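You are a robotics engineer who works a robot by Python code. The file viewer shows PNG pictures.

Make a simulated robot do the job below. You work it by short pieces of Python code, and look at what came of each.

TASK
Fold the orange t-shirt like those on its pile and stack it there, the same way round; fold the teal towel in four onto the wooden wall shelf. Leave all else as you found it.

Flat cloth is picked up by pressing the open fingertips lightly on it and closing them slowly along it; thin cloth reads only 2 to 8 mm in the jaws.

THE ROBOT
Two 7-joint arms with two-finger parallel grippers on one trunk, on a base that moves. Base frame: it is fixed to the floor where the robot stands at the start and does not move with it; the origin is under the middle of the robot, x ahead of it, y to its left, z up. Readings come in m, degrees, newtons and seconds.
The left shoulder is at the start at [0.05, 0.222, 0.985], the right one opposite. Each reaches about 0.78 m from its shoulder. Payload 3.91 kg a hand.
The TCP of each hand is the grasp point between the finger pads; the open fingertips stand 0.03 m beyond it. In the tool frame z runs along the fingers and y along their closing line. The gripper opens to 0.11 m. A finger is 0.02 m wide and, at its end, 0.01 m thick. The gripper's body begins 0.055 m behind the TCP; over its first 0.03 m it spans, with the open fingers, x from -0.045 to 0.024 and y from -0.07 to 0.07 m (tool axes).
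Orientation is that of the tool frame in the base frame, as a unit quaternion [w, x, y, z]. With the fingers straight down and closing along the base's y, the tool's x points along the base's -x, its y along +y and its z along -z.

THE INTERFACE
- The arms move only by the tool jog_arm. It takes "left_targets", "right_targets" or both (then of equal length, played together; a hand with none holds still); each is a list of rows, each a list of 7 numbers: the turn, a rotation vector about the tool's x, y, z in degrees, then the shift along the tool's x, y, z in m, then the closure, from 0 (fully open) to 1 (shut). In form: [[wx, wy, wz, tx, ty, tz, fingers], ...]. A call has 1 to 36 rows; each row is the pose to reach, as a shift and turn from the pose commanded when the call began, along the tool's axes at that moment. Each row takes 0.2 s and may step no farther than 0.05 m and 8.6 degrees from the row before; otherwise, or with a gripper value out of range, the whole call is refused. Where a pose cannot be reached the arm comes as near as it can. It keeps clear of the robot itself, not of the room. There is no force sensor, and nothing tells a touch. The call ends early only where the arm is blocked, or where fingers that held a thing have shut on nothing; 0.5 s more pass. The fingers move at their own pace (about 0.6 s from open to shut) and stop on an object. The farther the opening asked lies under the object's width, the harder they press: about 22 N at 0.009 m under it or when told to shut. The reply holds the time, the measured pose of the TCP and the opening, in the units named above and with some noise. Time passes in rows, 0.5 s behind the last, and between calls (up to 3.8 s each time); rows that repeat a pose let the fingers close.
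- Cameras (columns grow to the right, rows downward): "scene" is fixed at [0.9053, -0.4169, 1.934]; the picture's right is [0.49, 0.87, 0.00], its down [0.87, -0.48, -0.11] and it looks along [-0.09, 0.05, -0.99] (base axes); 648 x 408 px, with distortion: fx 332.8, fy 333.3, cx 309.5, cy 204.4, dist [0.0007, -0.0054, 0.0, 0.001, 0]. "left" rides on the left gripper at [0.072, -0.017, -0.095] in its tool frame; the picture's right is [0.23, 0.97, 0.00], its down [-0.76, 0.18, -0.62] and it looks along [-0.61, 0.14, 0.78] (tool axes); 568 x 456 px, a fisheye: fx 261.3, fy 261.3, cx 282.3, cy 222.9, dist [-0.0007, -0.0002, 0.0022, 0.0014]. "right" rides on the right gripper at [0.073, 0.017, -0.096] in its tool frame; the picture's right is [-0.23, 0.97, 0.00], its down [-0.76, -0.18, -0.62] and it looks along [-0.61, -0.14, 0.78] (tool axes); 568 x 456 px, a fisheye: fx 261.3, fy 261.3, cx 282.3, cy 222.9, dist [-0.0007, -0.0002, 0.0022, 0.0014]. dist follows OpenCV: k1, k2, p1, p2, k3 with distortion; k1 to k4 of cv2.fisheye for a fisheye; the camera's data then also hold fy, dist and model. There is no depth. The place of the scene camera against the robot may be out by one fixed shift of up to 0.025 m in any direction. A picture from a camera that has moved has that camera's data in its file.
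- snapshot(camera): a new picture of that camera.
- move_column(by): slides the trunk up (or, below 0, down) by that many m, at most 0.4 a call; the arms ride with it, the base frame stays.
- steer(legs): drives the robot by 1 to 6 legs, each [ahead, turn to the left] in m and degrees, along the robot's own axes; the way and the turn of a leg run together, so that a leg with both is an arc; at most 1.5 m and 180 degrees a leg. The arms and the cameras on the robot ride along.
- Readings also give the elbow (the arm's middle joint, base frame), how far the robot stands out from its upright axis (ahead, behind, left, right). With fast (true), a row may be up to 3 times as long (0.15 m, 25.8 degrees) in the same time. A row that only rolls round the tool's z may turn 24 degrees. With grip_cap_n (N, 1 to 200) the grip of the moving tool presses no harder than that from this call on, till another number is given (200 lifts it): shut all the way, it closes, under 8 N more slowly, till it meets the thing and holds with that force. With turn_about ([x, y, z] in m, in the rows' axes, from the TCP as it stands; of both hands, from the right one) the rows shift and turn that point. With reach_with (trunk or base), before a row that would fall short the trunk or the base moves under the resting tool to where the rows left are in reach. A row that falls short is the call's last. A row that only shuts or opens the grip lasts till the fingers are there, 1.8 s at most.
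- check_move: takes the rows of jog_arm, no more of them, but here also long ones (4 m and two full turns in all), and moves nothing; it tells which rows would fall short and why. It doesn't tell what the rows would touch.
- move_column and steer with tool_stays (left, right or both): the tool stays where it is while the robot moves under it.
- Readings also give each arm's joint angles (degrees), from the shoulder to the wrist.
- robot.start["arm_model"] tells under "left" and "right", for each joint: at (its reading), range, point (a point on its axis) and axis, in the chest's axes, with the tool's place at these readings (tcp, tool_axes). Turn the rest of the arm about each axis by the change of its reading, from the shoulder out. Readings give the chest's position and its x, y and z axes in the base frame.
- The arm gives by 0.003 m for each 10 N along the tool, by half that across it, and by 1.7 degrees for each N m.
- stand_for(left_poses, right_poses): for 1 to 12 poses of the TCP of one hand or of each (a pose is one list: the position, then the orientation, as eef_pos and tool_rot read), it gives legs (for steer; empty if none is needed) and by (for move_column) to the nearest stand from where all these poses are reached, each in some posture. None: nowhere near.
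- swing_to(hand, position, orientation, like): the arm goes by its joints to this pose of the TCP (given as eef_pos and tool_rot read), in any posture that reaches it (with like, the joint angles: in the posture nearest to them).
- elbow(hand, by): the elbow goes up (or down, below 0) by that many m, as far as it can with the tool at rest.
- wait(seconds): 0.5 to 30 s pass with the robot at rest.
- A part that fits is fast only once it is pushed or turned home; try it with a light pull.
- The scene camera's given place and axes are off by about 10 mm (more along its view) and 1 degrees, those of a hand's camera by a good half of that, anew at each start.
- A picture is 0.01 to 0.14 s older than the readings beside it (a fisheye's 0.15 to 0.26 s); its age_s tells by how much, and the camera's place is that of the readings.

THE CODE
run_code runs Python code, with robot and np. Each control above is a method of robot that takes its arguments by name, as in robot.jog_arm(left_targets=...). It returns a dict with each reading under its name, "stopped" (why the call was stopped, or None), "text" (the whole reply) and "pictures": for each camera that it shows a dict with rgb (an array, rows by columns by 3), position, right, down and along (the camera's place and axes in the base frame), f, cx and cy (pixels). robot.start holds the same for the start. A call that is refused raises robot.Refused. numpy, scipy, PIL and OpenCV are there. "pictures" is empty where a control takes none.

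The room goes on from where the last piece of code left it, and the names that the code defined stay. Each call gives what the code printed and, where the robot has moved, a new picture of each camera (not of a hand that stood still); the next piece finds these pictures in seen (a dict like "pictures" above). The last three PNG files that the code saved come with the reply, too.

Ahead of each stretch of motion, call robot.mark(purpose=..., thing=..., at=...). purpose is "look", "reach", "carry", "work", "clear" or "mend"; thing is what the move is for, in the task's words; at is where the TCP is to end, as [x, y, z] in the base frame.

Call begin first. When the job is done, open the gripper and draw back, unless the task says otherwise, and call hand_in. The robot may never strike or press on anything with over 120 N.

Request:
begin()

```text
The code runs in /workdir/runs/start0.
clock: 0.0
left_eef_pos: [0.4977, 0.0826, 1.0421]
left_tool_rot: [0.0, 0.0, 1.0, 0.0]
left_grip_width: 0.1101
left_joint angles: [132.5, 10.1, -118.1, 58.5, -45.5, 98.1, -139.0]
left_elbow: [0.275, 0.257, 1.178]
right_eef_pos: [0.4214, -0.3533, 1.0275]
right_tool_rot: [0.0, 0.0, 1.0, 0.0]
right_grip_width: 0.1101
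right_joint angles: [148.4, 53.1, -129.5, 85.4, -59.5, 103.4, -155.9]
right_elbow: [0.161, -0.451, 1.141]
trunk travel left (down, up): [-0.227, 0.256]
robot x, y, heading: [0.0006, -0.0011, -0.1]
stands out: [0.55, 0.29, 0.33, 0.52]
chest position: [0.0, -0.0, 0.9845]
chest axes: [[1.0, 0.0, 0.0], [0.0, 1.0, 0.0], [0.0, 0.0, 1.0]]
at 0 s; pictures: scene, right, left
```

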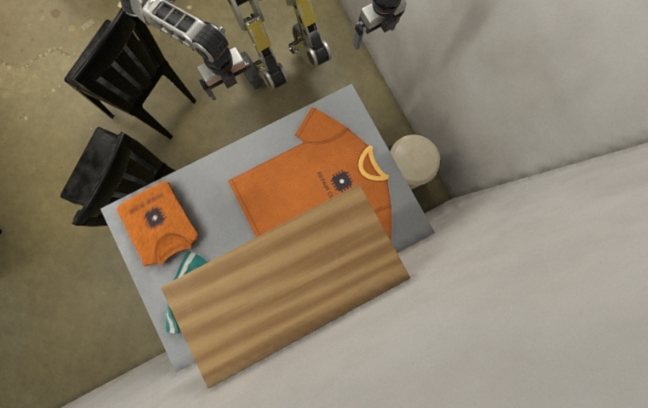

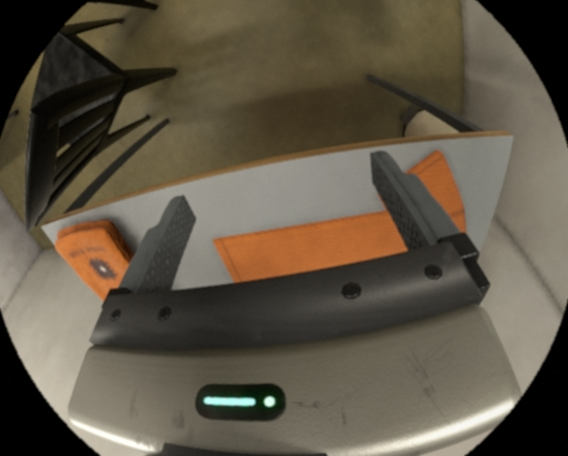

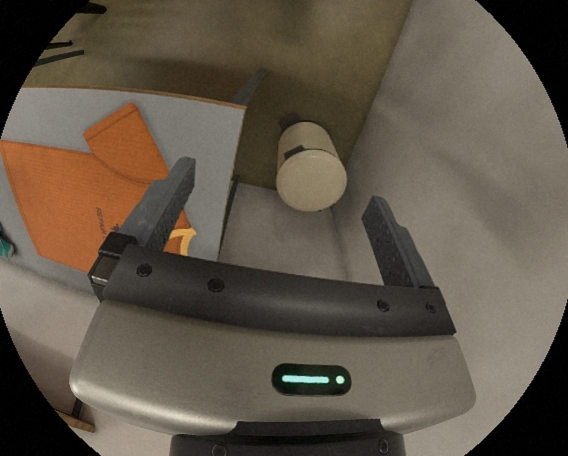

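```python
import numpy as np, cv2
from PIL import Image
S=robot.start
print(S.keys())
for k,v in S.items():
    if k not in('pictures','text'): print(k,v)
for c,p in S['pictures'].items():
    print(c,{k:v for k,v in p.items() if k!='rgb'},p['rgb'].shape)
def save(img,name,scale=2,crop=None):
    a=np.asarray(img)
    if crop: a=a[crop[1]:crop[3],crop[0]:crop[2]]
    Image.fromarray(cv2.resize(a,None,fx=scale,fy=scale,interpolation=cv2.INTER_CUBIC)).save(name)
save(S['pictures']['scene']['rgb'],'s0.png',4,(90,60,460,400))
save(S['pictures']['left']['rgb'],'l0.png',2)
save(S['pictures']['right']['rgb'],'r0.png',2)
```

```text
dict_keys(['stopped', 'text', 'clock', 'left_eef_pos', 'left_tool_rot', 'left_grip_width', 'left_joint angles', 'left_elbow', 'right_eef_pos', 'right_tool_rot', 'right_grip_width', 'right_joint angles', 'right_elbow', 'trunk travel left (down, up)', 'robot x, y, heading', 'stands out', 'chest position', 'chest axes', 'pictures', 'arm_model'])
stopped None
clock 0.0
left_eef_pos [0.4977, 0.0826, 1.0421]
left_tool_rot [0.0, 0.0, 1.0, 0.0]
left_grip_width 0.1101
left_joint angles [132.5, 10.1, -118.1, 58.5, -45.5, 98.1, -139.0]
left_elbow [0.275, 0.257, 1.178]
right_eef_pos [0.4214, -0.3533, 1.0275]
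right_tool_rot [0.0, 0.0, 1.0, 0.0]
right_grip_width 0.1101
right_joint angles [148.4, 53.1, -129.5, 85.4, -59.5, 103.4, -155.9]
right_elbow [0.161, -0.451, 1.141]
trunk travel left (down, up) [-0.227, 0.256]
robot x, y, heading [0.0006, -0.0011, -0.1]
stands out [0.55, 0.29, 0.33, 0.52]
chest position [0.0, -0.0, 0.9845]
chest axes [[1.0, 0.0, 0.0], [0.0, 1.0, 0.0], [0.0, 0.0, 1.0]]
arm_model {'left': {'at': [132.53, 10.15, -118.11, 58.54, -45.48, 98.1, -139.04], 'range': [[-66.0, 170.0], [-23.0, 147.0], [-147.0, 147.0], [2.0, 144.0], [-164.0, 164.0], [-115.0, 115.0], [-172.0, 172.0]], 'point': [[0.05, 0.1578, 0.0], [0.05, 0.2222, 0.0], [0.1148, 0.238, 0.0594], [0.2745, 0.2573, 0.1932], [0.3513, 0.2096, 0.2201], [0.4978, 0.0826, 0.2476], [0.4978, 0.0826, 0.1926]], 'axis': [[0.0, -1.0, 0.0], [-0.676, 0.0, 0.7369], [-0.7253, -0.1762, -0.6655], [0.5351, 0.4637, -0.7061], [-0.7479, 0.6487, -0.1408], [0.6552, 0.7554, -0.0002], [0.0003, 0.0, 1.0]], 'slides': [False, False, False, False, False, False, False], 'tcp': [0.4977, 0.0826, 0.0576], 'tool_axes': [[-1.0, -0.0005, 0.0003], [-0.0005, 1.0, 0.0], [-0.0003, 0.0, -1.0]]}, 'right': {'at': [148.43, 53.12, -129.52, 85.41, -59.5, 103.44, -155.91], 'range': [[-66.0, 170.0], [-23.0, 147.0], [-147.0, 147.0], [2.0, 144.0], [-164.0, 164.0], [-115.0, 115.0], [-172.0, 172.0]], 'point': [[0.05, -0.1578, 0.0], [0.05, -0.2222, 0.0], [0.0781, -0.2937, 0.0456], [0.1608, -0.451, 0.156], [0.2475, -0.4311, 0.1874], [0.4213, -0.3532, 0.233], [0.4214, -0.3533, 0.178]], 'axis': [[0.0, -1.0, 0.0], [0.852, 0.0, -0.5236], [0.3142, -0.7999, 0.5113], [-0.3908, 0.3819, 0.8376], [0.8876, 0.3975, 0.2329], [-0.4086, 0.9127, -0.0007], [0.0007, -0.0005, -1.0]], 'slides': [False, False, False, False, False, False, False], 'tcp': [0.4214, -0.3533, 0.043], 'tool_axes':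 [[-1.0, -0.0004, -0.0007], [-0.0004, 1.0, -0.0005], [0.0007, -0.0005, -1.0]]}}
scene {'position': array([ 0.9053, -0.4169,  1.934 ]), 'right': array([0.4876, 0.8731, 0.    ]), 'down': array([ 0.868 , -0.4848, -0.1076]), 'along': array([-0.094 ,  0.0525, -0.9942]), 'f': 332.8, 'cx': 309.5, 'cy': 204.4, 'fy': 333.3, 'dist': array([ 0.0007, -0.0054,  0.    ,  0.001 ,  0.    ]), 'model': 'radial', 'age_s': 0.019} (408, 648, 3)
right {'position': array([ 0.3489, -0.3363,  1.1229]), 'right': array([ 2.261e-01,  9.741e-01, -3.000e-04]), 'down': array([ 0.7615, -0.1766,  0.6237]), 'along': array([ 0.6075, -0.1412, -0.7817]), 'f': 261.3, 'cx': 282.3, 'cy': 222.9, 'fy': 261.3, 'dist': array([-0.0007, -0.0002,  0.0022,  0.0014]), 'model': 'fisheye', 'age_s': 0.195} (456, 568, 3)
left {'position': array([0.4267, 0.0648, 1.1376]), 'right': array([-2.285e-01,  9.735e-01,  2.000e-04]), 'down': array([0.7614, 0.1786, 0.6232]), 'along': array([ 0.6066,  0.1424, -0.7821]), 'f': 261.3, 'cx': 282.3, 'cy': 222.9, 'fy': 261.3, 'dist': array([-0.0007, -0.0002,  0.0022,  0.0014]), 'model': 'fisheye', 'age_s': 0.219} (456, 568, 3)
at 0 s; pictures: s0.png, l0.png, r0.png
```

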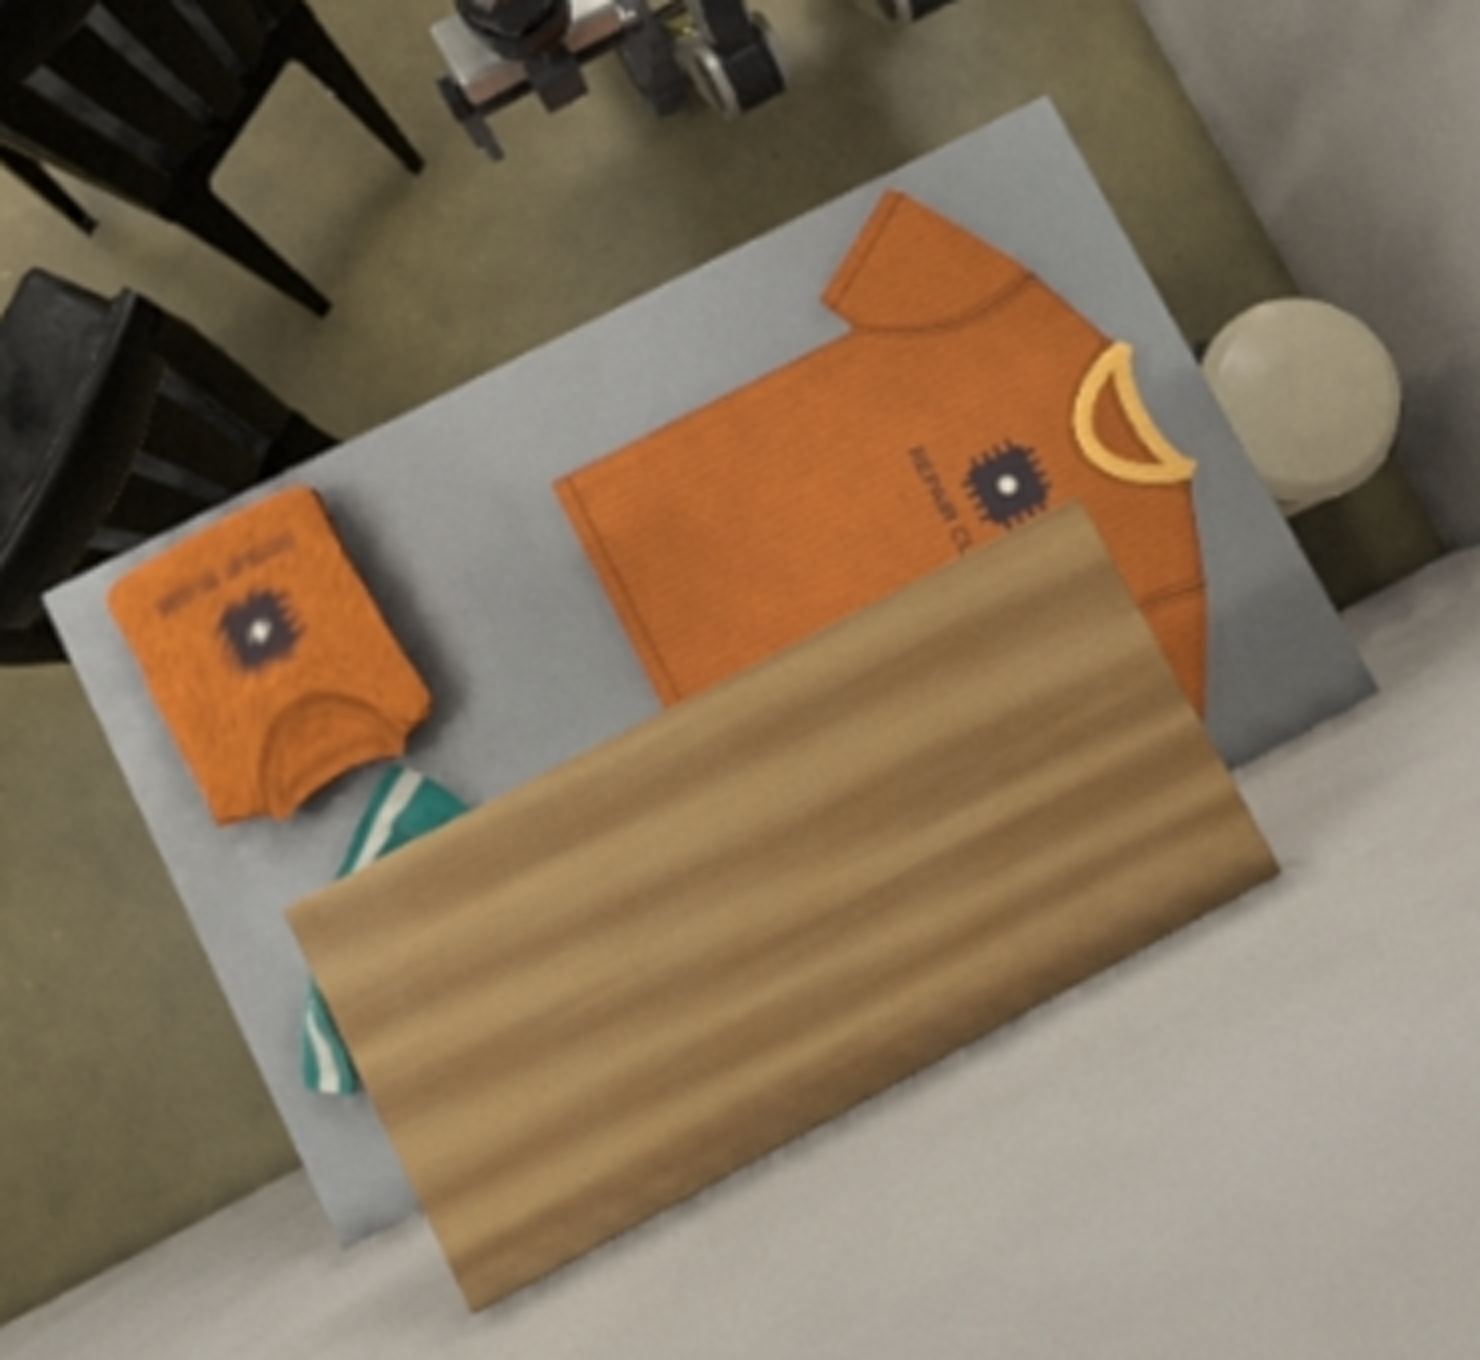

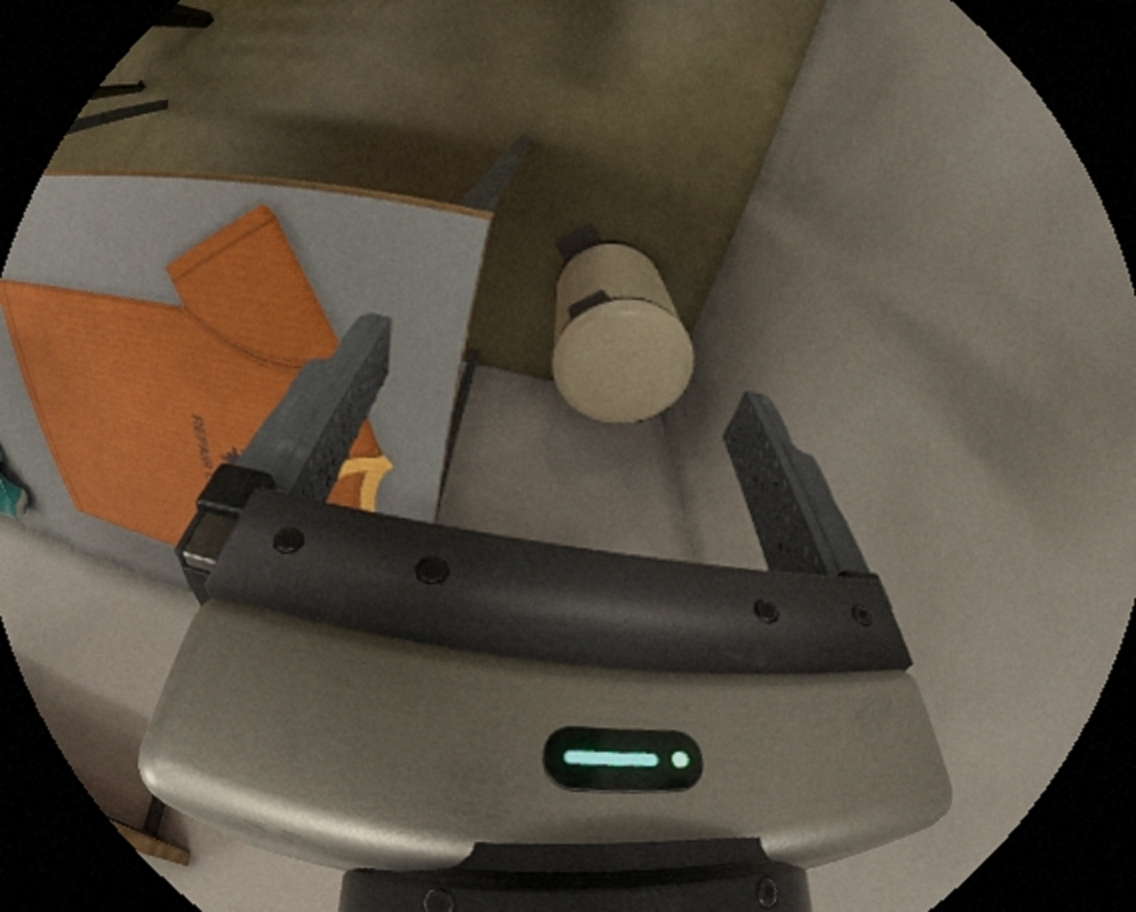

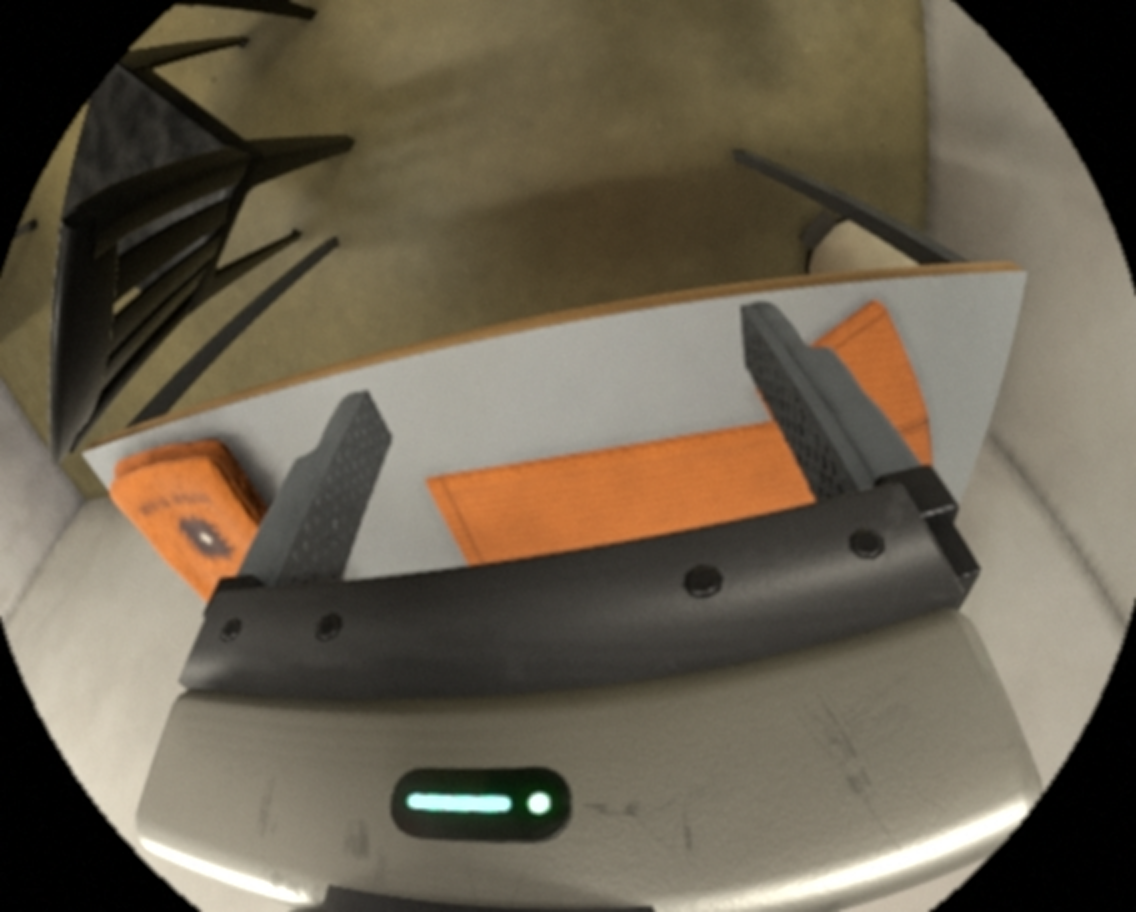

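```python
from scipy.spatial.transform import Rotation as Rot
from scipy.optimize import least_squares
np.set_printoptions(precision=4,suppress=True,linewidth=150)
def camR(p): return np.array([p['right'],p['down'],p['along']]).T
def Kmat(p): return np.array([[p['f'],0,p['cx']],[0,p.get('fy',p['f']),p['cy']],[0,0,1.]])
def ray(p,uv):
    uv=np.array(uv,float).reshape(1,1,2)
    if p['model']=='fisheye':
        x=(uv[0,0,0]-p['cx'])/p['f']; y=(uv[0,0,1]-p['cy'])/p['fy']
        td=np.hypot(x,y); k=p['dist']; t=td
        for _ in range(20):
            t=t-(t*(1+k[0]*t**2+k[1]*t**4+k[2]*t**6+k[3]*t**8)-td)/(1+3*k[0]*t**2+5*k[1]*t**4+7*k[2]*t**6+9*k[3]*t**8)
        d=np.array([np.sin(t)*x/max(td,1e-9),np.sin(t)*y/max(td,1e-9),np.cos(t)])
    else:
        n=cv2.undistortPoints(uv,Kmat(p),np.array(p['dist']))[0,0]
        d=np.array([n[0],n[1],1.])
    d=camR(p)@d
    return np.array(p['position']),d/np.linalg.norm(d)
def proj(p,X):
    X=np.asarray(X,float); sh=X.shape[:-1]
    c=(X.reshape(-1,3)-p['position'])@camR(p)
    if p['model']=='fisheye':
        r=np.hypot(c[:,0],c[:,1]); t=np.arctan2(r,c[:,2]); k=p['dist']
        td=t*(1+k[0]*t**2+k[1]*t**4+k[2]*t**6+k[3]*t**8)
        s=td/np.maximum(r,1e-9)
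        uv=np.stack([p['cx']+p['f']*s*c[:,0],p['cy']+p['fy']*s*c[:,1]],1)
    else:
        x=c[:,0]/c[:,2];y=c[:,1]/c[:,2];k=p['dist'];r2=x*x+y*y
        g=1+k[0]*r2+k[1]*r2**2+k[4]*r2**3
        xd=x*g+2*k[2]*x*y+k[3]*(r2+2*x*x); yd=y*g+k[2]*(r2+2*y*y)+2*k[3]*x*y
        uv=np.stack([p['cx']+p['f']*xd,p['cy']+p['fy']*yd],1)
    return uv.reshape(sh+(2,))
def onz(p,uv,z):
    o,d=ray(p,uv); return o+d*(z-o[2])/d[2]
def tri(obs):
    A=np.zeros((3,3));b=np.zeros(3);rs=[ray(p,uv) for p,uv in obs]
    for o,d in rs:
        M=np.eye(3)-np.outer(d,d);A+=M;b+=M@o
    X=np.linalg.solve(A,b)
    return X,[round(float(np.linalg.norm(np.cross(X-o,d))),4) for o,d in rs]
def up(xy,s,off=(0,0)): return ((xy[0]+.5)/s-.5+off[0],(xy[1]+.5)/s-.5+off[1])
P0=S['pictures']; sc=P0['scene'];L0=P0['left'];R0=P0['right']
s4=lambda x,y:(sc,up((x,y),4,(90,60))); l2=lambda x,y:(L0,up((x,y),2)); r2=lambda x,y:(R0,up((x,y),2))
feats={'tabNL':[s4(1046,95),l2(492,217),r2(1027,272)],'tabNR':[s4(43,596),r2(82,453)],
'hemN':[s4(553,484),l2(0,280),r2(427,479)],'slvA':[s4(897,187),l2(266,204),r2(879,300)],'slvB':[s4(821,297),l2(166,268)],
'pit':[s4(853,329),l2(185,306)],'pilelogo':[s4(260,630),r2(206,538)],'collarN':[s4(1127,342),l2(393,465)]}
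for k,o in feats.items():
    print(k,*tri(o))
    if len(o)==3: print('    hands only',*tri(o[1:]))
```

```text
tabNL [0.5029 0.0129 0.8004] [0.0306, 0.0269, 0.0052]
    hands only [0.5157 0.0364 0.7863] [0.0027, 0.0027]
tabNR [ 0.4769 -0.9804  0.792 ] [0.0204, 0.0204]
hemN [ 0.6089 -0.5399  0.786 ] [0.0336, 0.0176, 0.0177]
    hands only [ 0.621  -0.5275  0.7803] [0.0022, 0.0022]
slvA [ 0.5148 -0.1481  0.7972] [0.0288, 0.022, 0.0101]
    hands only [ 0.526  -0.1316  0.7896] [0.0025, 0.0025]
slvB [ 0.5728 -0.2629  0.7826] [0.0267, 0.0267]
pit [ 0.6102 -0.2498  0.7781] [0.0273, 0.0273]
pilelogo [ 0.6043 -0.8103  0.8312] [0.0229, 0.0229]
collarN [ 0.7319 -0.0403  0.7949] [0.0267, 0.0267]
at 0 s; pictures: none, as the robot has not moved
```

```python
def ortho(p,z,xr=(0.35,1.3),yr=(-1.15,0.2),res=0.001,grid=0.1,name=None,fine=None):
    # picture: up = +x, right = -y (as the robot sees it)
    xs=np.arange(xr[1],xr[0],-res); ys=np.arange(yr[1],yr[0],-res)
    X,Y=np.meshgrid(xs,ys,indexing='ij')
    uv=proj(p,np.stack([X,Y,np.full_like(X,z)],-1)).astype(np.float32)
    im=cv2.remap(np.ascontiguousarray(p['rgb']),uv[...,0],uv[...,1],cv2.INTER_CUBIC)
    if grid:
        ov=im.copy()
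        for x in np.arange(np.ceil(xr[0]/grid)*grid,xr[1],grid):
            r=int(round((xr[1]-x)/res)); cv2.line(ov,(0,r),(im.shape[1],r),(255,255,255),1); cv2.putText(im,'%.2f'%x,(2,r-2),0,0.45,(255,255,0),1); cv2.putText(ov,'%.2f'%x,(2,r-2),0,0.45,(255,255,0),1)
        for y in np.arange(np.ceil(yr[0]/grid)*grid,yr[1],grid):
            c=int(round((yr[1]-y)/res)); cv2.line(ov,(c,0),(c,im.shape[0]),(255,255,255),1); cv2.putText(im,'%.2f'%y,(c+2,12),0,0.45,(255,255,0),1); cv2.putText(ov,'%.2f'%y,(c+2,12),0,0.45,(255,255,0),1)
        im=cv2.addWeighted(im,0.7,ov,0.3,0)
    if name: Image.fromarray(im).save(name)
    return im
ortho(sc,0.783,name='o_s.png');ortho(L0,0.783,name='o_l.png');ortho(R0,0.783,name='o_r.png');
```

```text
at 0 s; pictures: o_s.png, o_l.png, o_r.png
```

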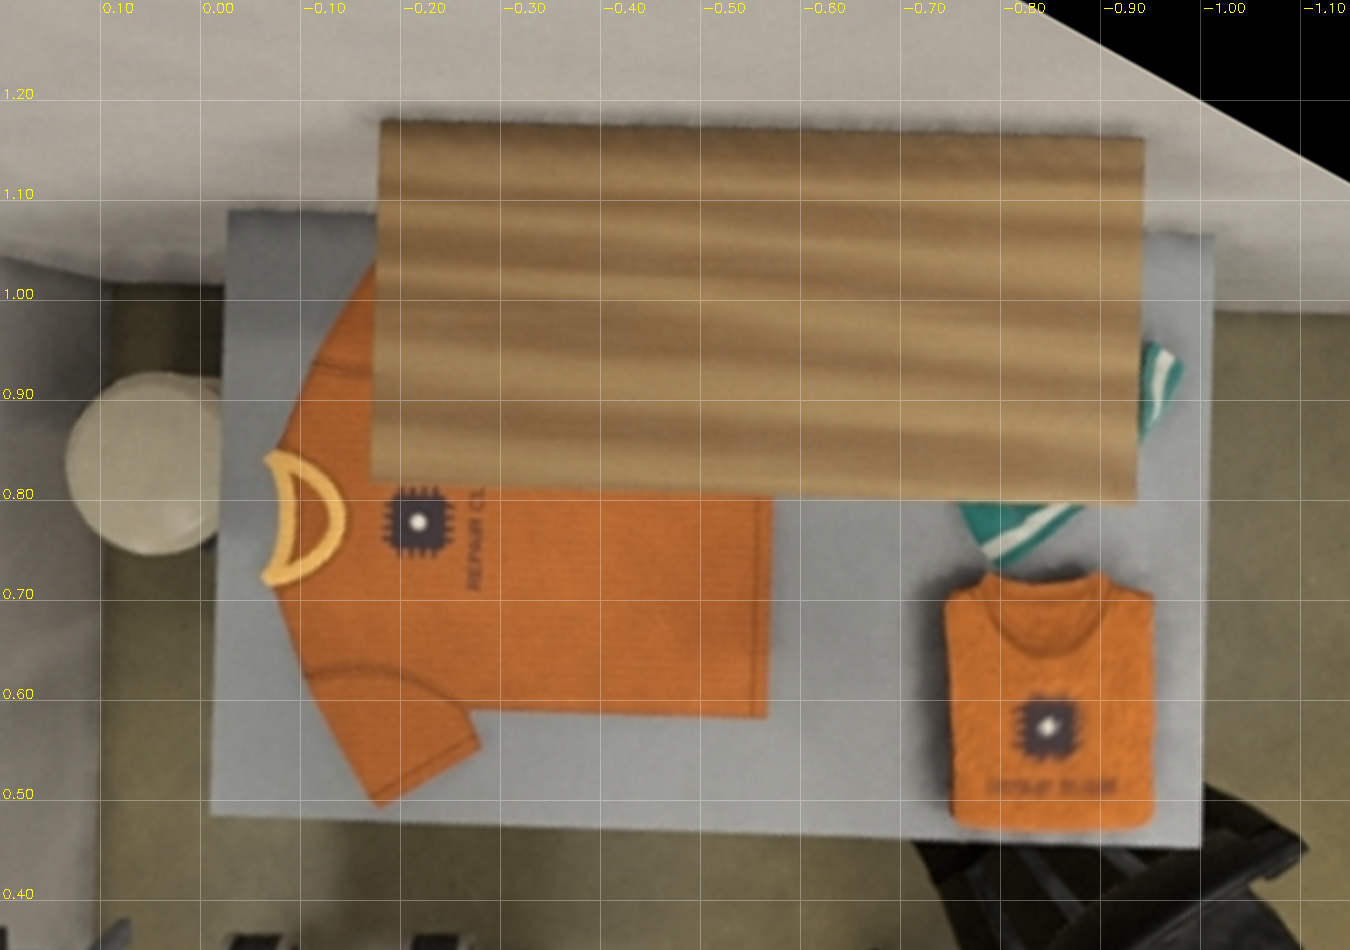

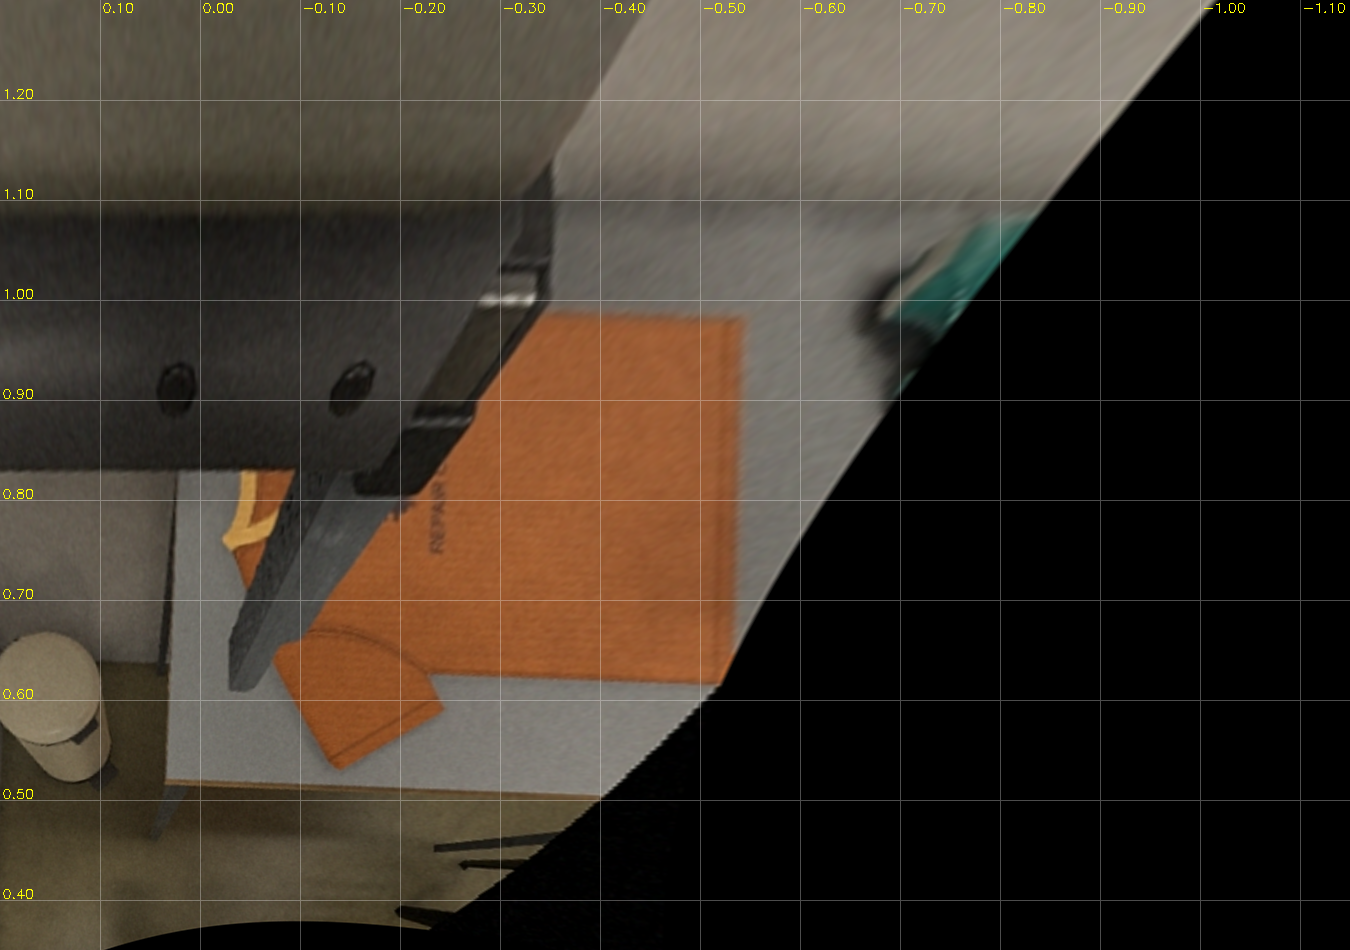

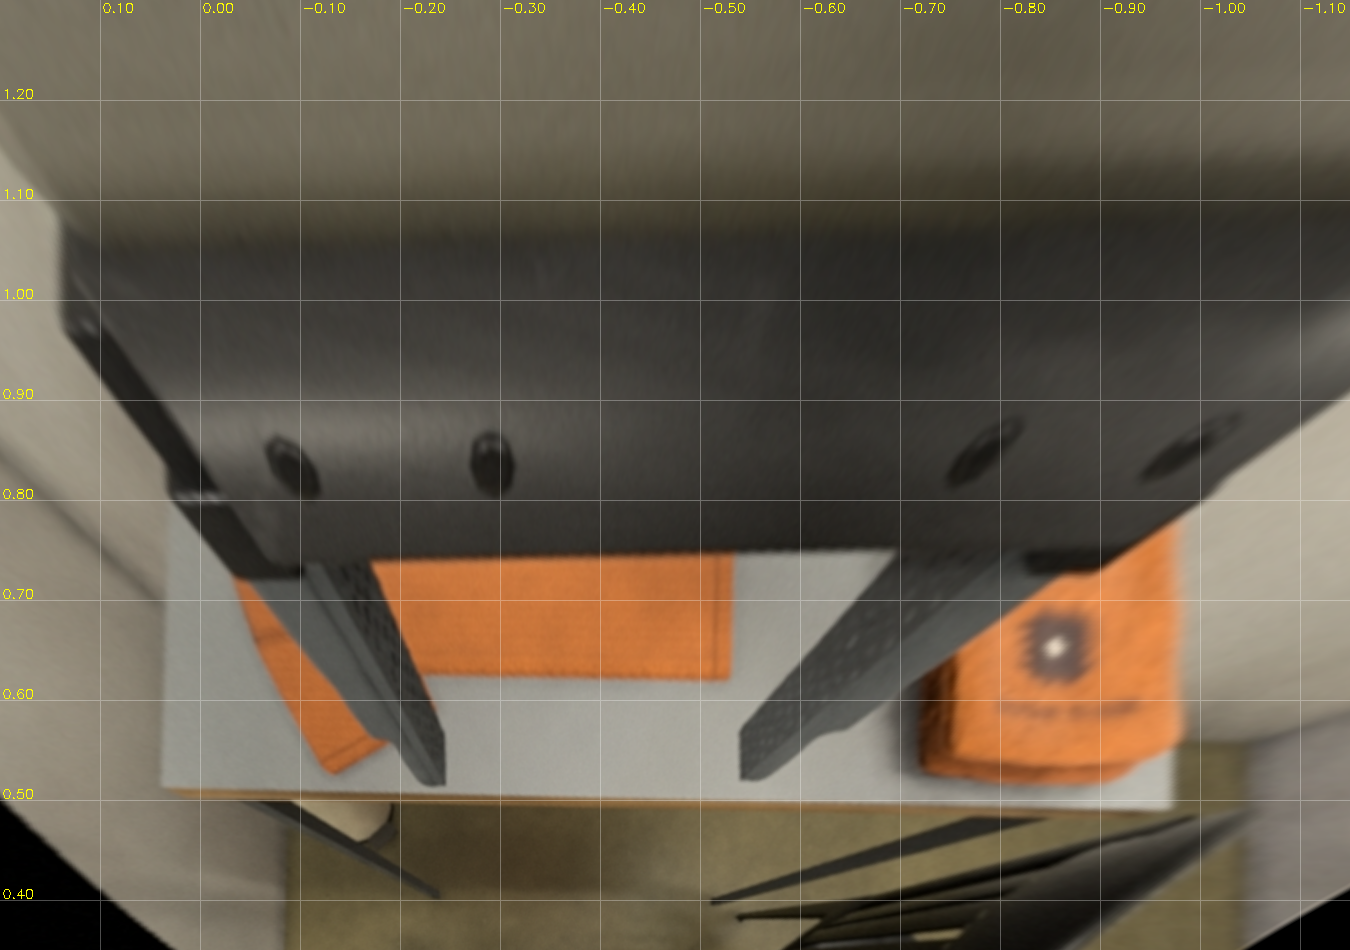

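```python
def avg_snap(cam,n=6):
    ps=[robot.snapshot(camera=cam)['pictures'][cam] for _ in range(n)]
    p=dict(ps[-1]); p['rgb']=np.mean([q['rgb'].astype(float) for q in ps],0).round().astype(np.uint8); return p
r=robot.snapshot(camera='scene'); print(r.keys(), r.get('clock'))
g=(255*(sc['rgb']/255.)**0.6).astype(np.uint8)
save(g,'s1.png',4,(40,0,430,240))
scg=dict(sc);scg['rgb']=g
ortho(scg,0.0,xr=(-0.7,1.2),yr=(-1.8,0.7),res=0.002,grid=0.2,name='o_floor.png');
```

```text
dict_keys(['stopped', 'text', 'taken', 'pictures']) None
at 0 s; pictures: s1.png, o_floor.png
```

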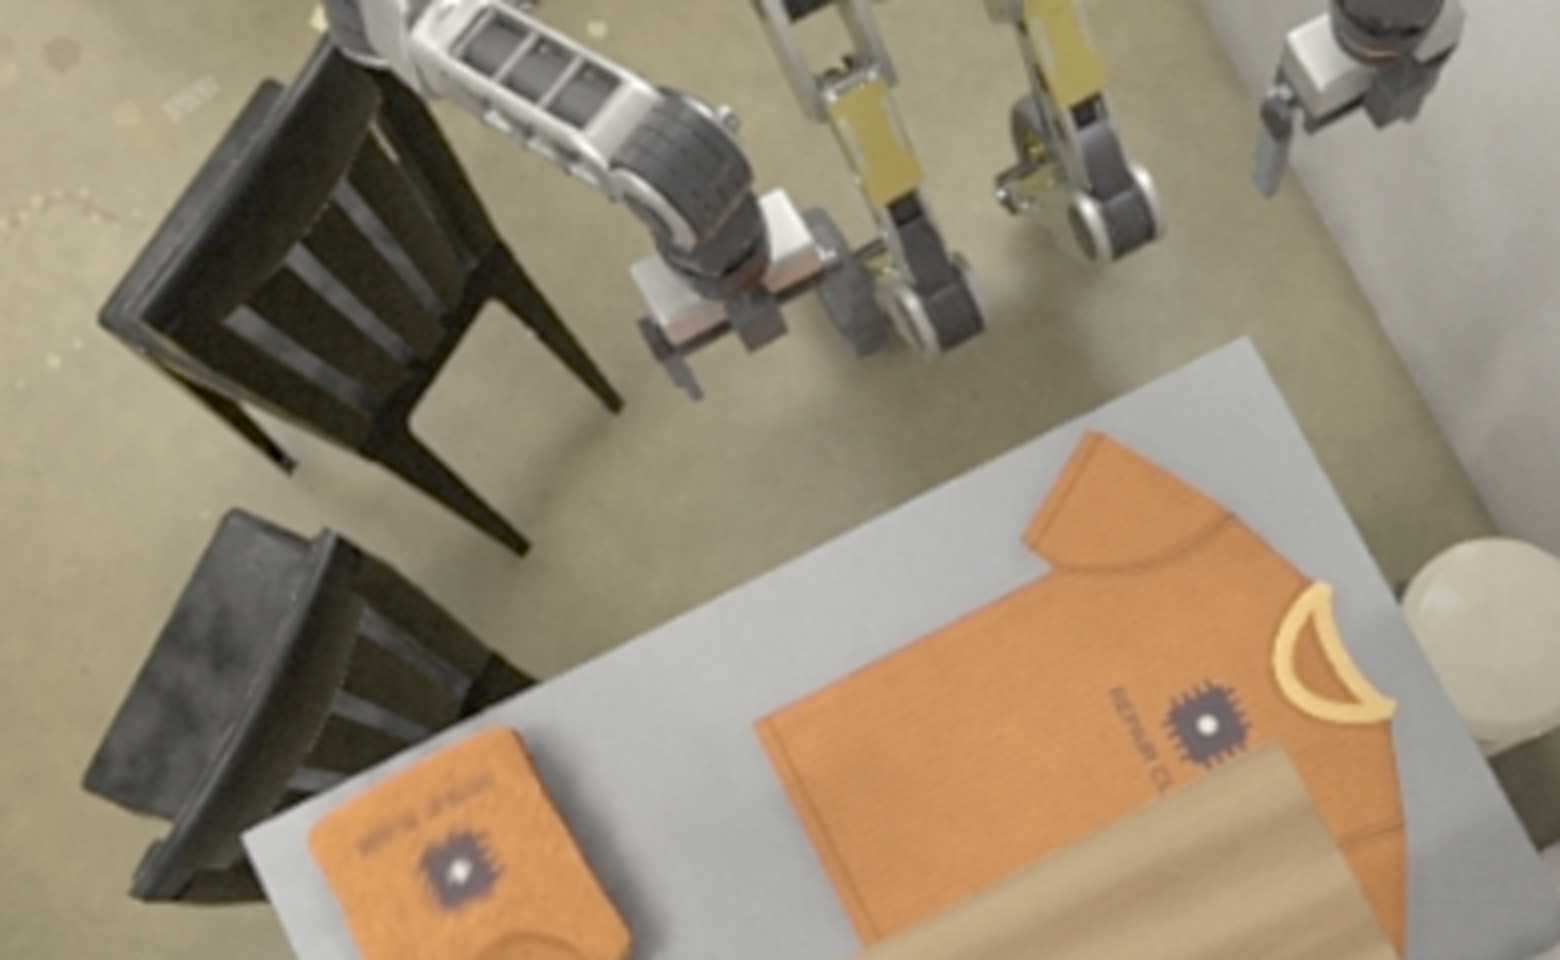

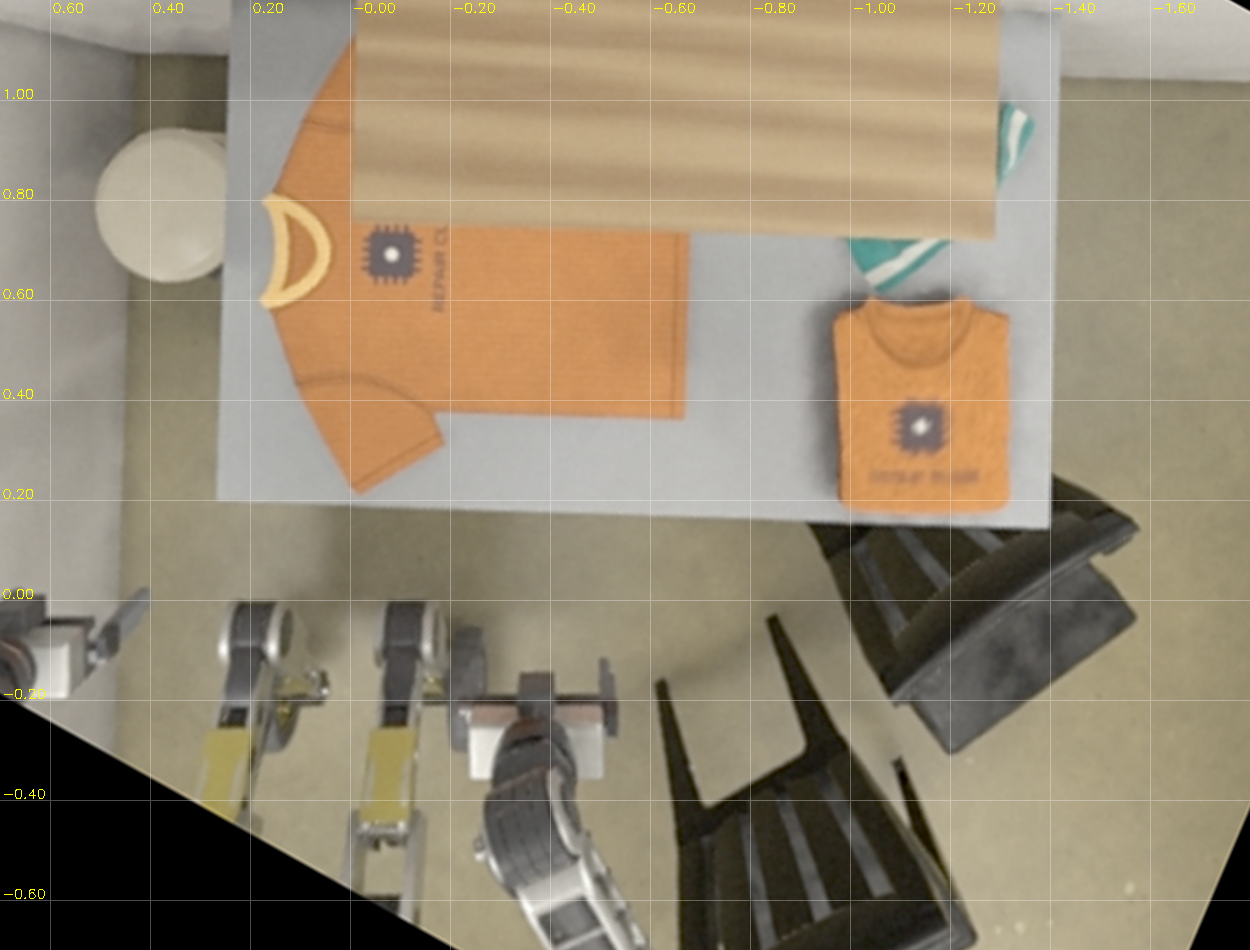

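```python
s1=lambda x,y:(sc,up((x,y),4,(40,0)))
for n,(p,uv) in {'chair2 foot R':r2(297,233),'tableleg R':r2(335,242),'tableleg L':r2(736,153),'tableleg L(l)':l2(526,139),'chair2 foot a':r2(352,143),'ch1 foot a':r2(247,42),'ch1 foot b':r2(313,14),
  'l a':l2(167,104),'l b':l2(143,88),'l c':l2(212,17),'wall floor l':l2(825,0),'wall floor l2':l2(696,335),'backwall':l2(480,365),'wall r':r2(924,100),
  's ch1 a':s1(620,408),'s ch1 b':s1(527,551),'s ch1 c':s1(293,468)}.items():
    print(n,onz(p,uv,0.0))
gR=(255*(R0['rgb']/255.)**0.5).astype(np.uint8)
save(gR,'r1.png',5,(0,0,220,260))
gL=(255*(L0['rgb']/255.)**0.6).astype(np.uint8)
save(gL,'l1.png',5,(0,200,160,456))
```

```text
chair2 foot R [ 0.4599 -1.0047  0.    ]
tableleg R [ 0.5154 -0.9194  0.    ]
tableleg L [ 0.5319 -0.009   0.    ]
tableleg L(l) [0.5379 0.0081 0.    ]
chair2 foot a [ 0.3131 -0.7947  0.    ]
ch1 foot a [-0.0203 -0.9553  0.    ]
ch1 foot b [-0.0038 -0.7871  0.    ]
l a [ 0.5079 -0.8933  0.    ]
l b [ 0.4608 -0.979   0.    ]
l c [ 0.3004 -0.7709  0.    ]
wall floor l [0.0269 0.5277 0.    ]
wall floor l2 [0.8954 0.5051 0.    ]
backwall [1.1034 0.0039 0.    ]
wall r [0.4238 0.4846 0.    ]
s ch1 a [-0.1622 -0.6175  0.    ]
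s ch1 b [-0.0321 -0.8401  0.    ]
s ch1 c [-0.3199 -1.0912  0.    ]
at 0 s; pictures: r1.png, l1.png
```

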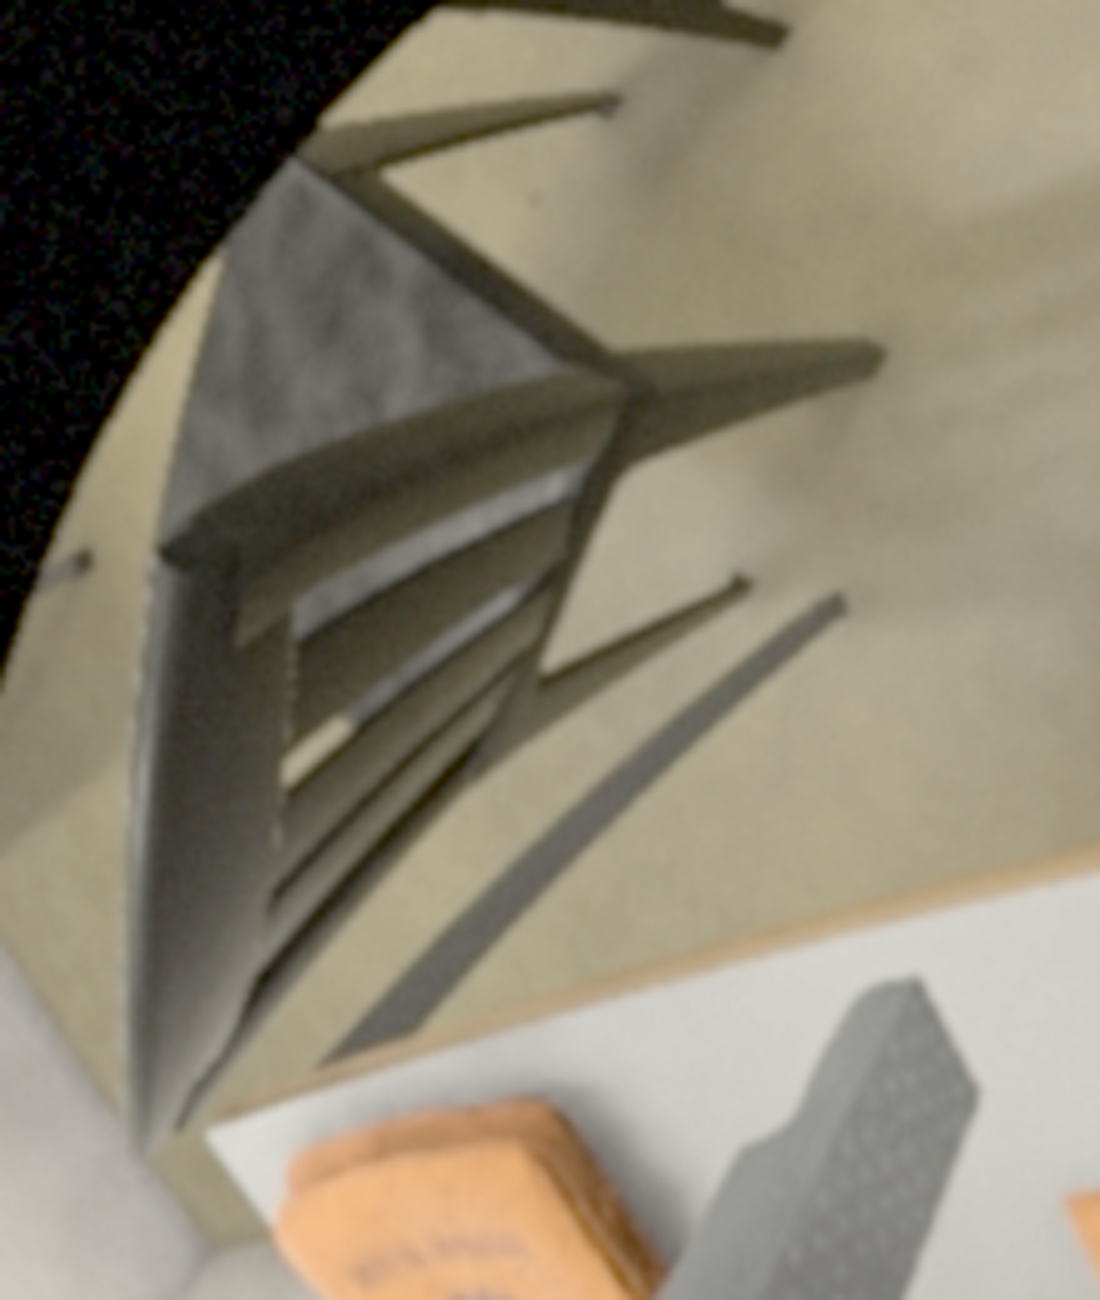

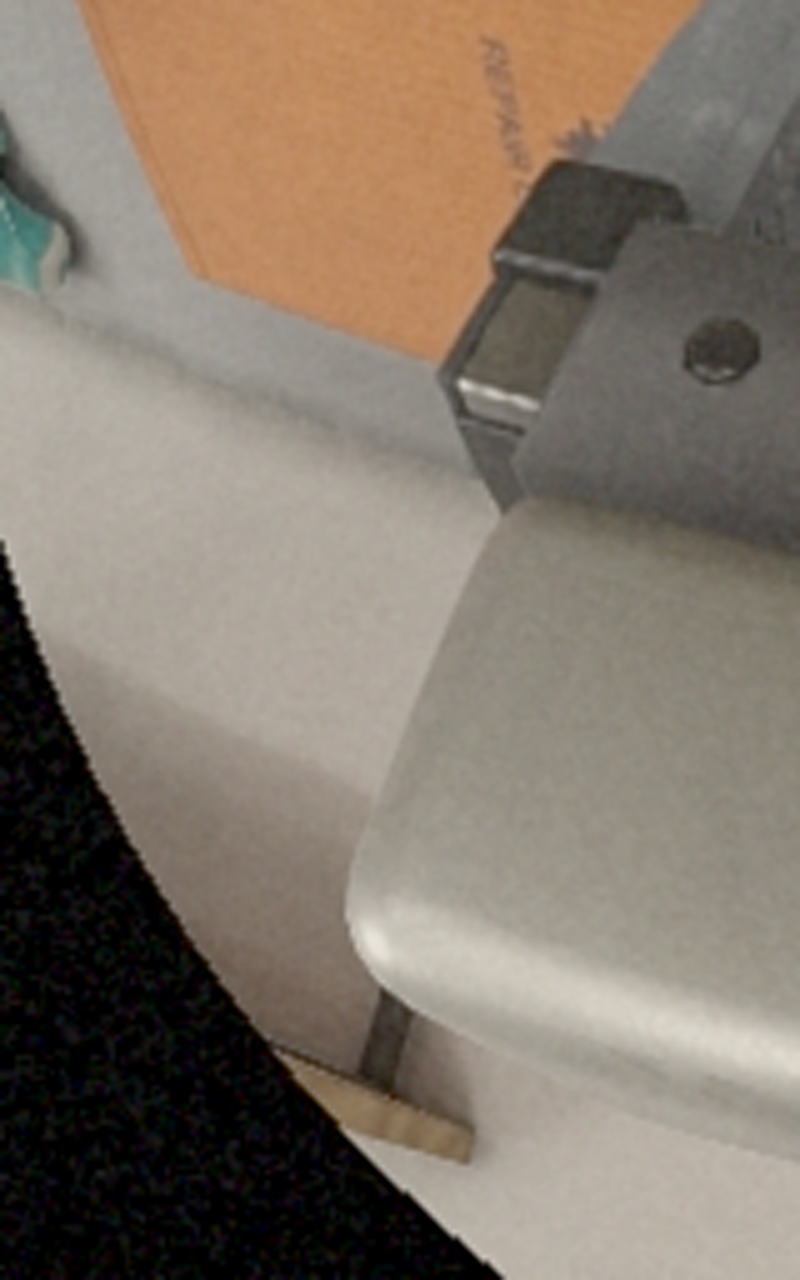

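```python
CORR={'scene':np.zeros(6),'left':np.zeros(6),'right':np.zeros(6)}
def cor(p,cam,c=None):
    c=CORR[cam] if c is None else c
    R=camR(p); R2=R@Rot.from_rotvec(c[:3]).as_matrix()
    q=dict(p); q['position']=np.array(p['position'])+R@c[3:]; q['right'],q['down'],q['along']=R2.T
    return q
OBS=[]  # (name, cam, pic, uv, sigma)
def add(n,cam,o,s=0.7): OBS.append((n,cam,o[0],o[1],s))
camof=lambda p:'scene' if p is sc else('left' if p is L0 else 'right')
for k,o in feats.items():
    for q in o: add(k,camof(q[0]),q,1.5 if k in('collarN',) else 0.7)
r5=lambda x,y:(R0,up((x,y),5,(0,0))); l5=lambda x,y:(L0,up((x,y),5,(0,200)))
more={'F_ch1b':[s1(527,551),r5(785,38)],'F_ch2a':[r5(882,353),l2(212,17)],'F_ch2b':[r5(748,582),l2(143,88)],'F_tleg':[r5(843,603),l2(167,104)],'F_tlegL':[r2(736,153),l2(526,139)],
 'rail2a':[s1(330,530),r5(163,552)],'rail2b':[s1(135,893),r5(140,1165)],'seat2':[s1(232,510),r5(292,155)],
 'shelfNL':[s4(1083,500),l5(473,1162)]}
for k,o in more.items():
    for q in o: add(k,camof(q[0]),q,1.5)
ONTAB={'tabNL','tabNR','hemN','slvA','slvB','pit','collarN'}
def BA(verbose=True):
    names=sorted({o[0] for o in OBS})
    X0=[]
    for n in names:
        ob=[(cor(o[2],o[1]),o[3]) for o in OBS if o[0]==n]
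        X0.append(tri(ob)[0] if len(ob)>1 else onz(ob[0][0],ob[0][1],0.783))
    x0=np.r_[CORR['scene'],CORR['left'],CORR['right'],0.783,np.ravel(X0)]
    def f(x):
        c={'scene':x[:6],'left':x[6:12],'right':x[12:18]};zt=x[18];X=x[19:].reshape(-1,3);r=[]
        for n,cam,p,uv,s in OBS: r+=list((proj(cor(p,cam,c[cam]),X[names.index(n)])-uv)/s)
        for i,n in enumerate(names):
            if n in ONTAB: r.append((X[i,2]-zt-(0 if n.startswith('tab') else 0.002))/0.001)
            if n.startswith('F_'): r.append(X[i,2]/0.004)
        r+=list(x[:3]/0.012)+list(x[3:6]/0.017)
        for k in(6,12): r+=list(x[k:k+3]/0.007)+list(x[k+3:k+6]/0.0035)
        for e in EXTRA: r+=list(e(c,zt))
        return np.array(r)
    s=least_squares(f,x0,loss='soft_l1',f_scale=2);x=s.x
    CORR.update(scene=x[:6],left=x[6:12],right=x[12:18])
    sd=np.sqrt(np.diag(np.linalg.pinv(s.jac.T@s.jac)))
    if verbose:
        print('cost',s.cost,'zt',x[18],'+-',sd[18]); 
        for k in CORR: print(k,np.degrees(CORR[k][:3]),CORR[k][3:])
        for i,n in enumerate(names): print(n,x[19+3*i:22+3*i],sd[19+3*i:22+3*i].round(3),[np.round(proj(cor(o[2],o[1]),x[19+3*i:22+3*i])-o[3],1).tolist() for o in OBS if o[0]==n])
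    return x[18],dict(zip(names,x[19:].reshape(-1,3)))
EXTRA=[]
ZT,PTS=BA()
# fingertips in the hand cameras
def toolM(r,h):
    q=r[h+'_tool_rot'];return np.array(r[h+'_eef_pos']),Rot.from_quat([q[1],q[2],q[3],q[0]]).as_matrix()
for h,p in(('left',L0),('right',R0)):
    t,R=toolM(S,h); im=cv2.resize(p['rgb'][130:300,120:460],None,fx=4,fy=4,interpolation=cv2.INTER_CUBIC)
    for sy in(-1,1):
        for xx in(-0.01,0.01):
            for yy in(0.055,0.065):
                X=t+R@[xx,sy*yy,0.03]
                for pp,col in((p,(255,0,0)),(cor(p,h),(0,255,0))):
                    u=(proj(pp,X)-[120,130]+.5)*4-.5; cv2.circle(im,tuple(int(round(v)) for v in u),3,col,-1)
    Image.fromarray(im).save('f_%s.png'%h)
```

```text
cost 51.19737319701227 zt 0.7923136260209146 +- 0.003976293891701687
scene [-0.2959  0.4603 -0.1835] [ 0.0415 -0.0035 -0.0052]
left [ 0.0043 -0.5201 -0.2635] [-0.0013 -0.0033 -0.0016]
right [ 0.1674 -0.2475  0.262 ] [0.0015 0.0025 0.0006]
F_ch1b [-0.0019 -0.7873 -0.0004] [0.01  0.009 0.004] [[0.6, -1.6], [-0.5, 1.0]]
F_ch2a [ 0.3015 -0.7901 -0.0001] [0.009 0.008 0.004] [[-0.1, -0.9], [-0.2, 0.9]]
F_ch2b [ 0.4569 -1.      0.    ] [0.009 0.01  0.004] [[-0.0, 0.3], [0.2, -0.3]]
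F_tleg [ 0.5082 -0.9138  0.    ] [0.009 0.009 0.004] [[-0.2, -0.4], [0.0, 0.4]]
F_tlegL [ 0.5353 -0.0068 -0.0003] [0.008 0.007 0.004] [[0.5, 0.4], [-0.3, -0.5]]
collarN [ 0.747  -0.0237  0.7944] [0.006 0.004 0.004] [[-0.7, 0.4], [0.4, -0.0]]
hemN [ 0.6128 -0.5213  0.7938] [0.004 0.005 0.004] [[-0.0, -0.4], [-0.8, 0.8], [0.1, -0.4]]
pilelogo [ 0.6135 -0.7889  0.8263] [0.005 0.008 0.005] [[-0.0, -0.0], [0.0, 0.0]]
pit [ 0.6186 -0.2249  0.7939] [0.004 0.004 0.004] [[0.3, -0.5], [-0.3, 0.2]]
rail2a [ 0.2662 -0.7754  0.775 ] [0.006 0.011 0.009] [[-0.6, -0.6], [0.5, 0.2]]
rail2b [ 0.4879 -1.0559  0.7863] [0.006 0.012 0.008] [[0.9, 0.7], [-1.1, -0.2]]
seat2 [-0.0217 -0.9995  0.3787] [0.016 0.021 0.026] [[1.3, 1.7], [-1.6, -1.2]]
shelfNL [ 0.9053 -0.1451  1.1561] [0.007 0.005 0.005] [[28.6, -0.4], [-2.3, -1.2]]
slvA [ 0.5242 -0.1347  0.7948] [0.003 0.003 0.004] [[-1.4, 0.4], [0.7, -0.2], [-0.1, 0.3]]
slvB [ 0.5833 -0.2393  0.7948] [0.004 0.004 0.004] [[-0.1, 0.9], [0.3, -0.3]]
tabNL [0.5143 0.0306 0.7922] [0.003 0.003 0.004] [[0.1, -0.1], [-0.1, -0.1], [0.1, 0.1]]
tabNR [ 0.486  -0.9522  0.7922] [0.005 0.009 0.004] [[-0.2, -0.3], [0.2, 0.2]]
at 0 s; pictures: f_left.png, f_right.png
```

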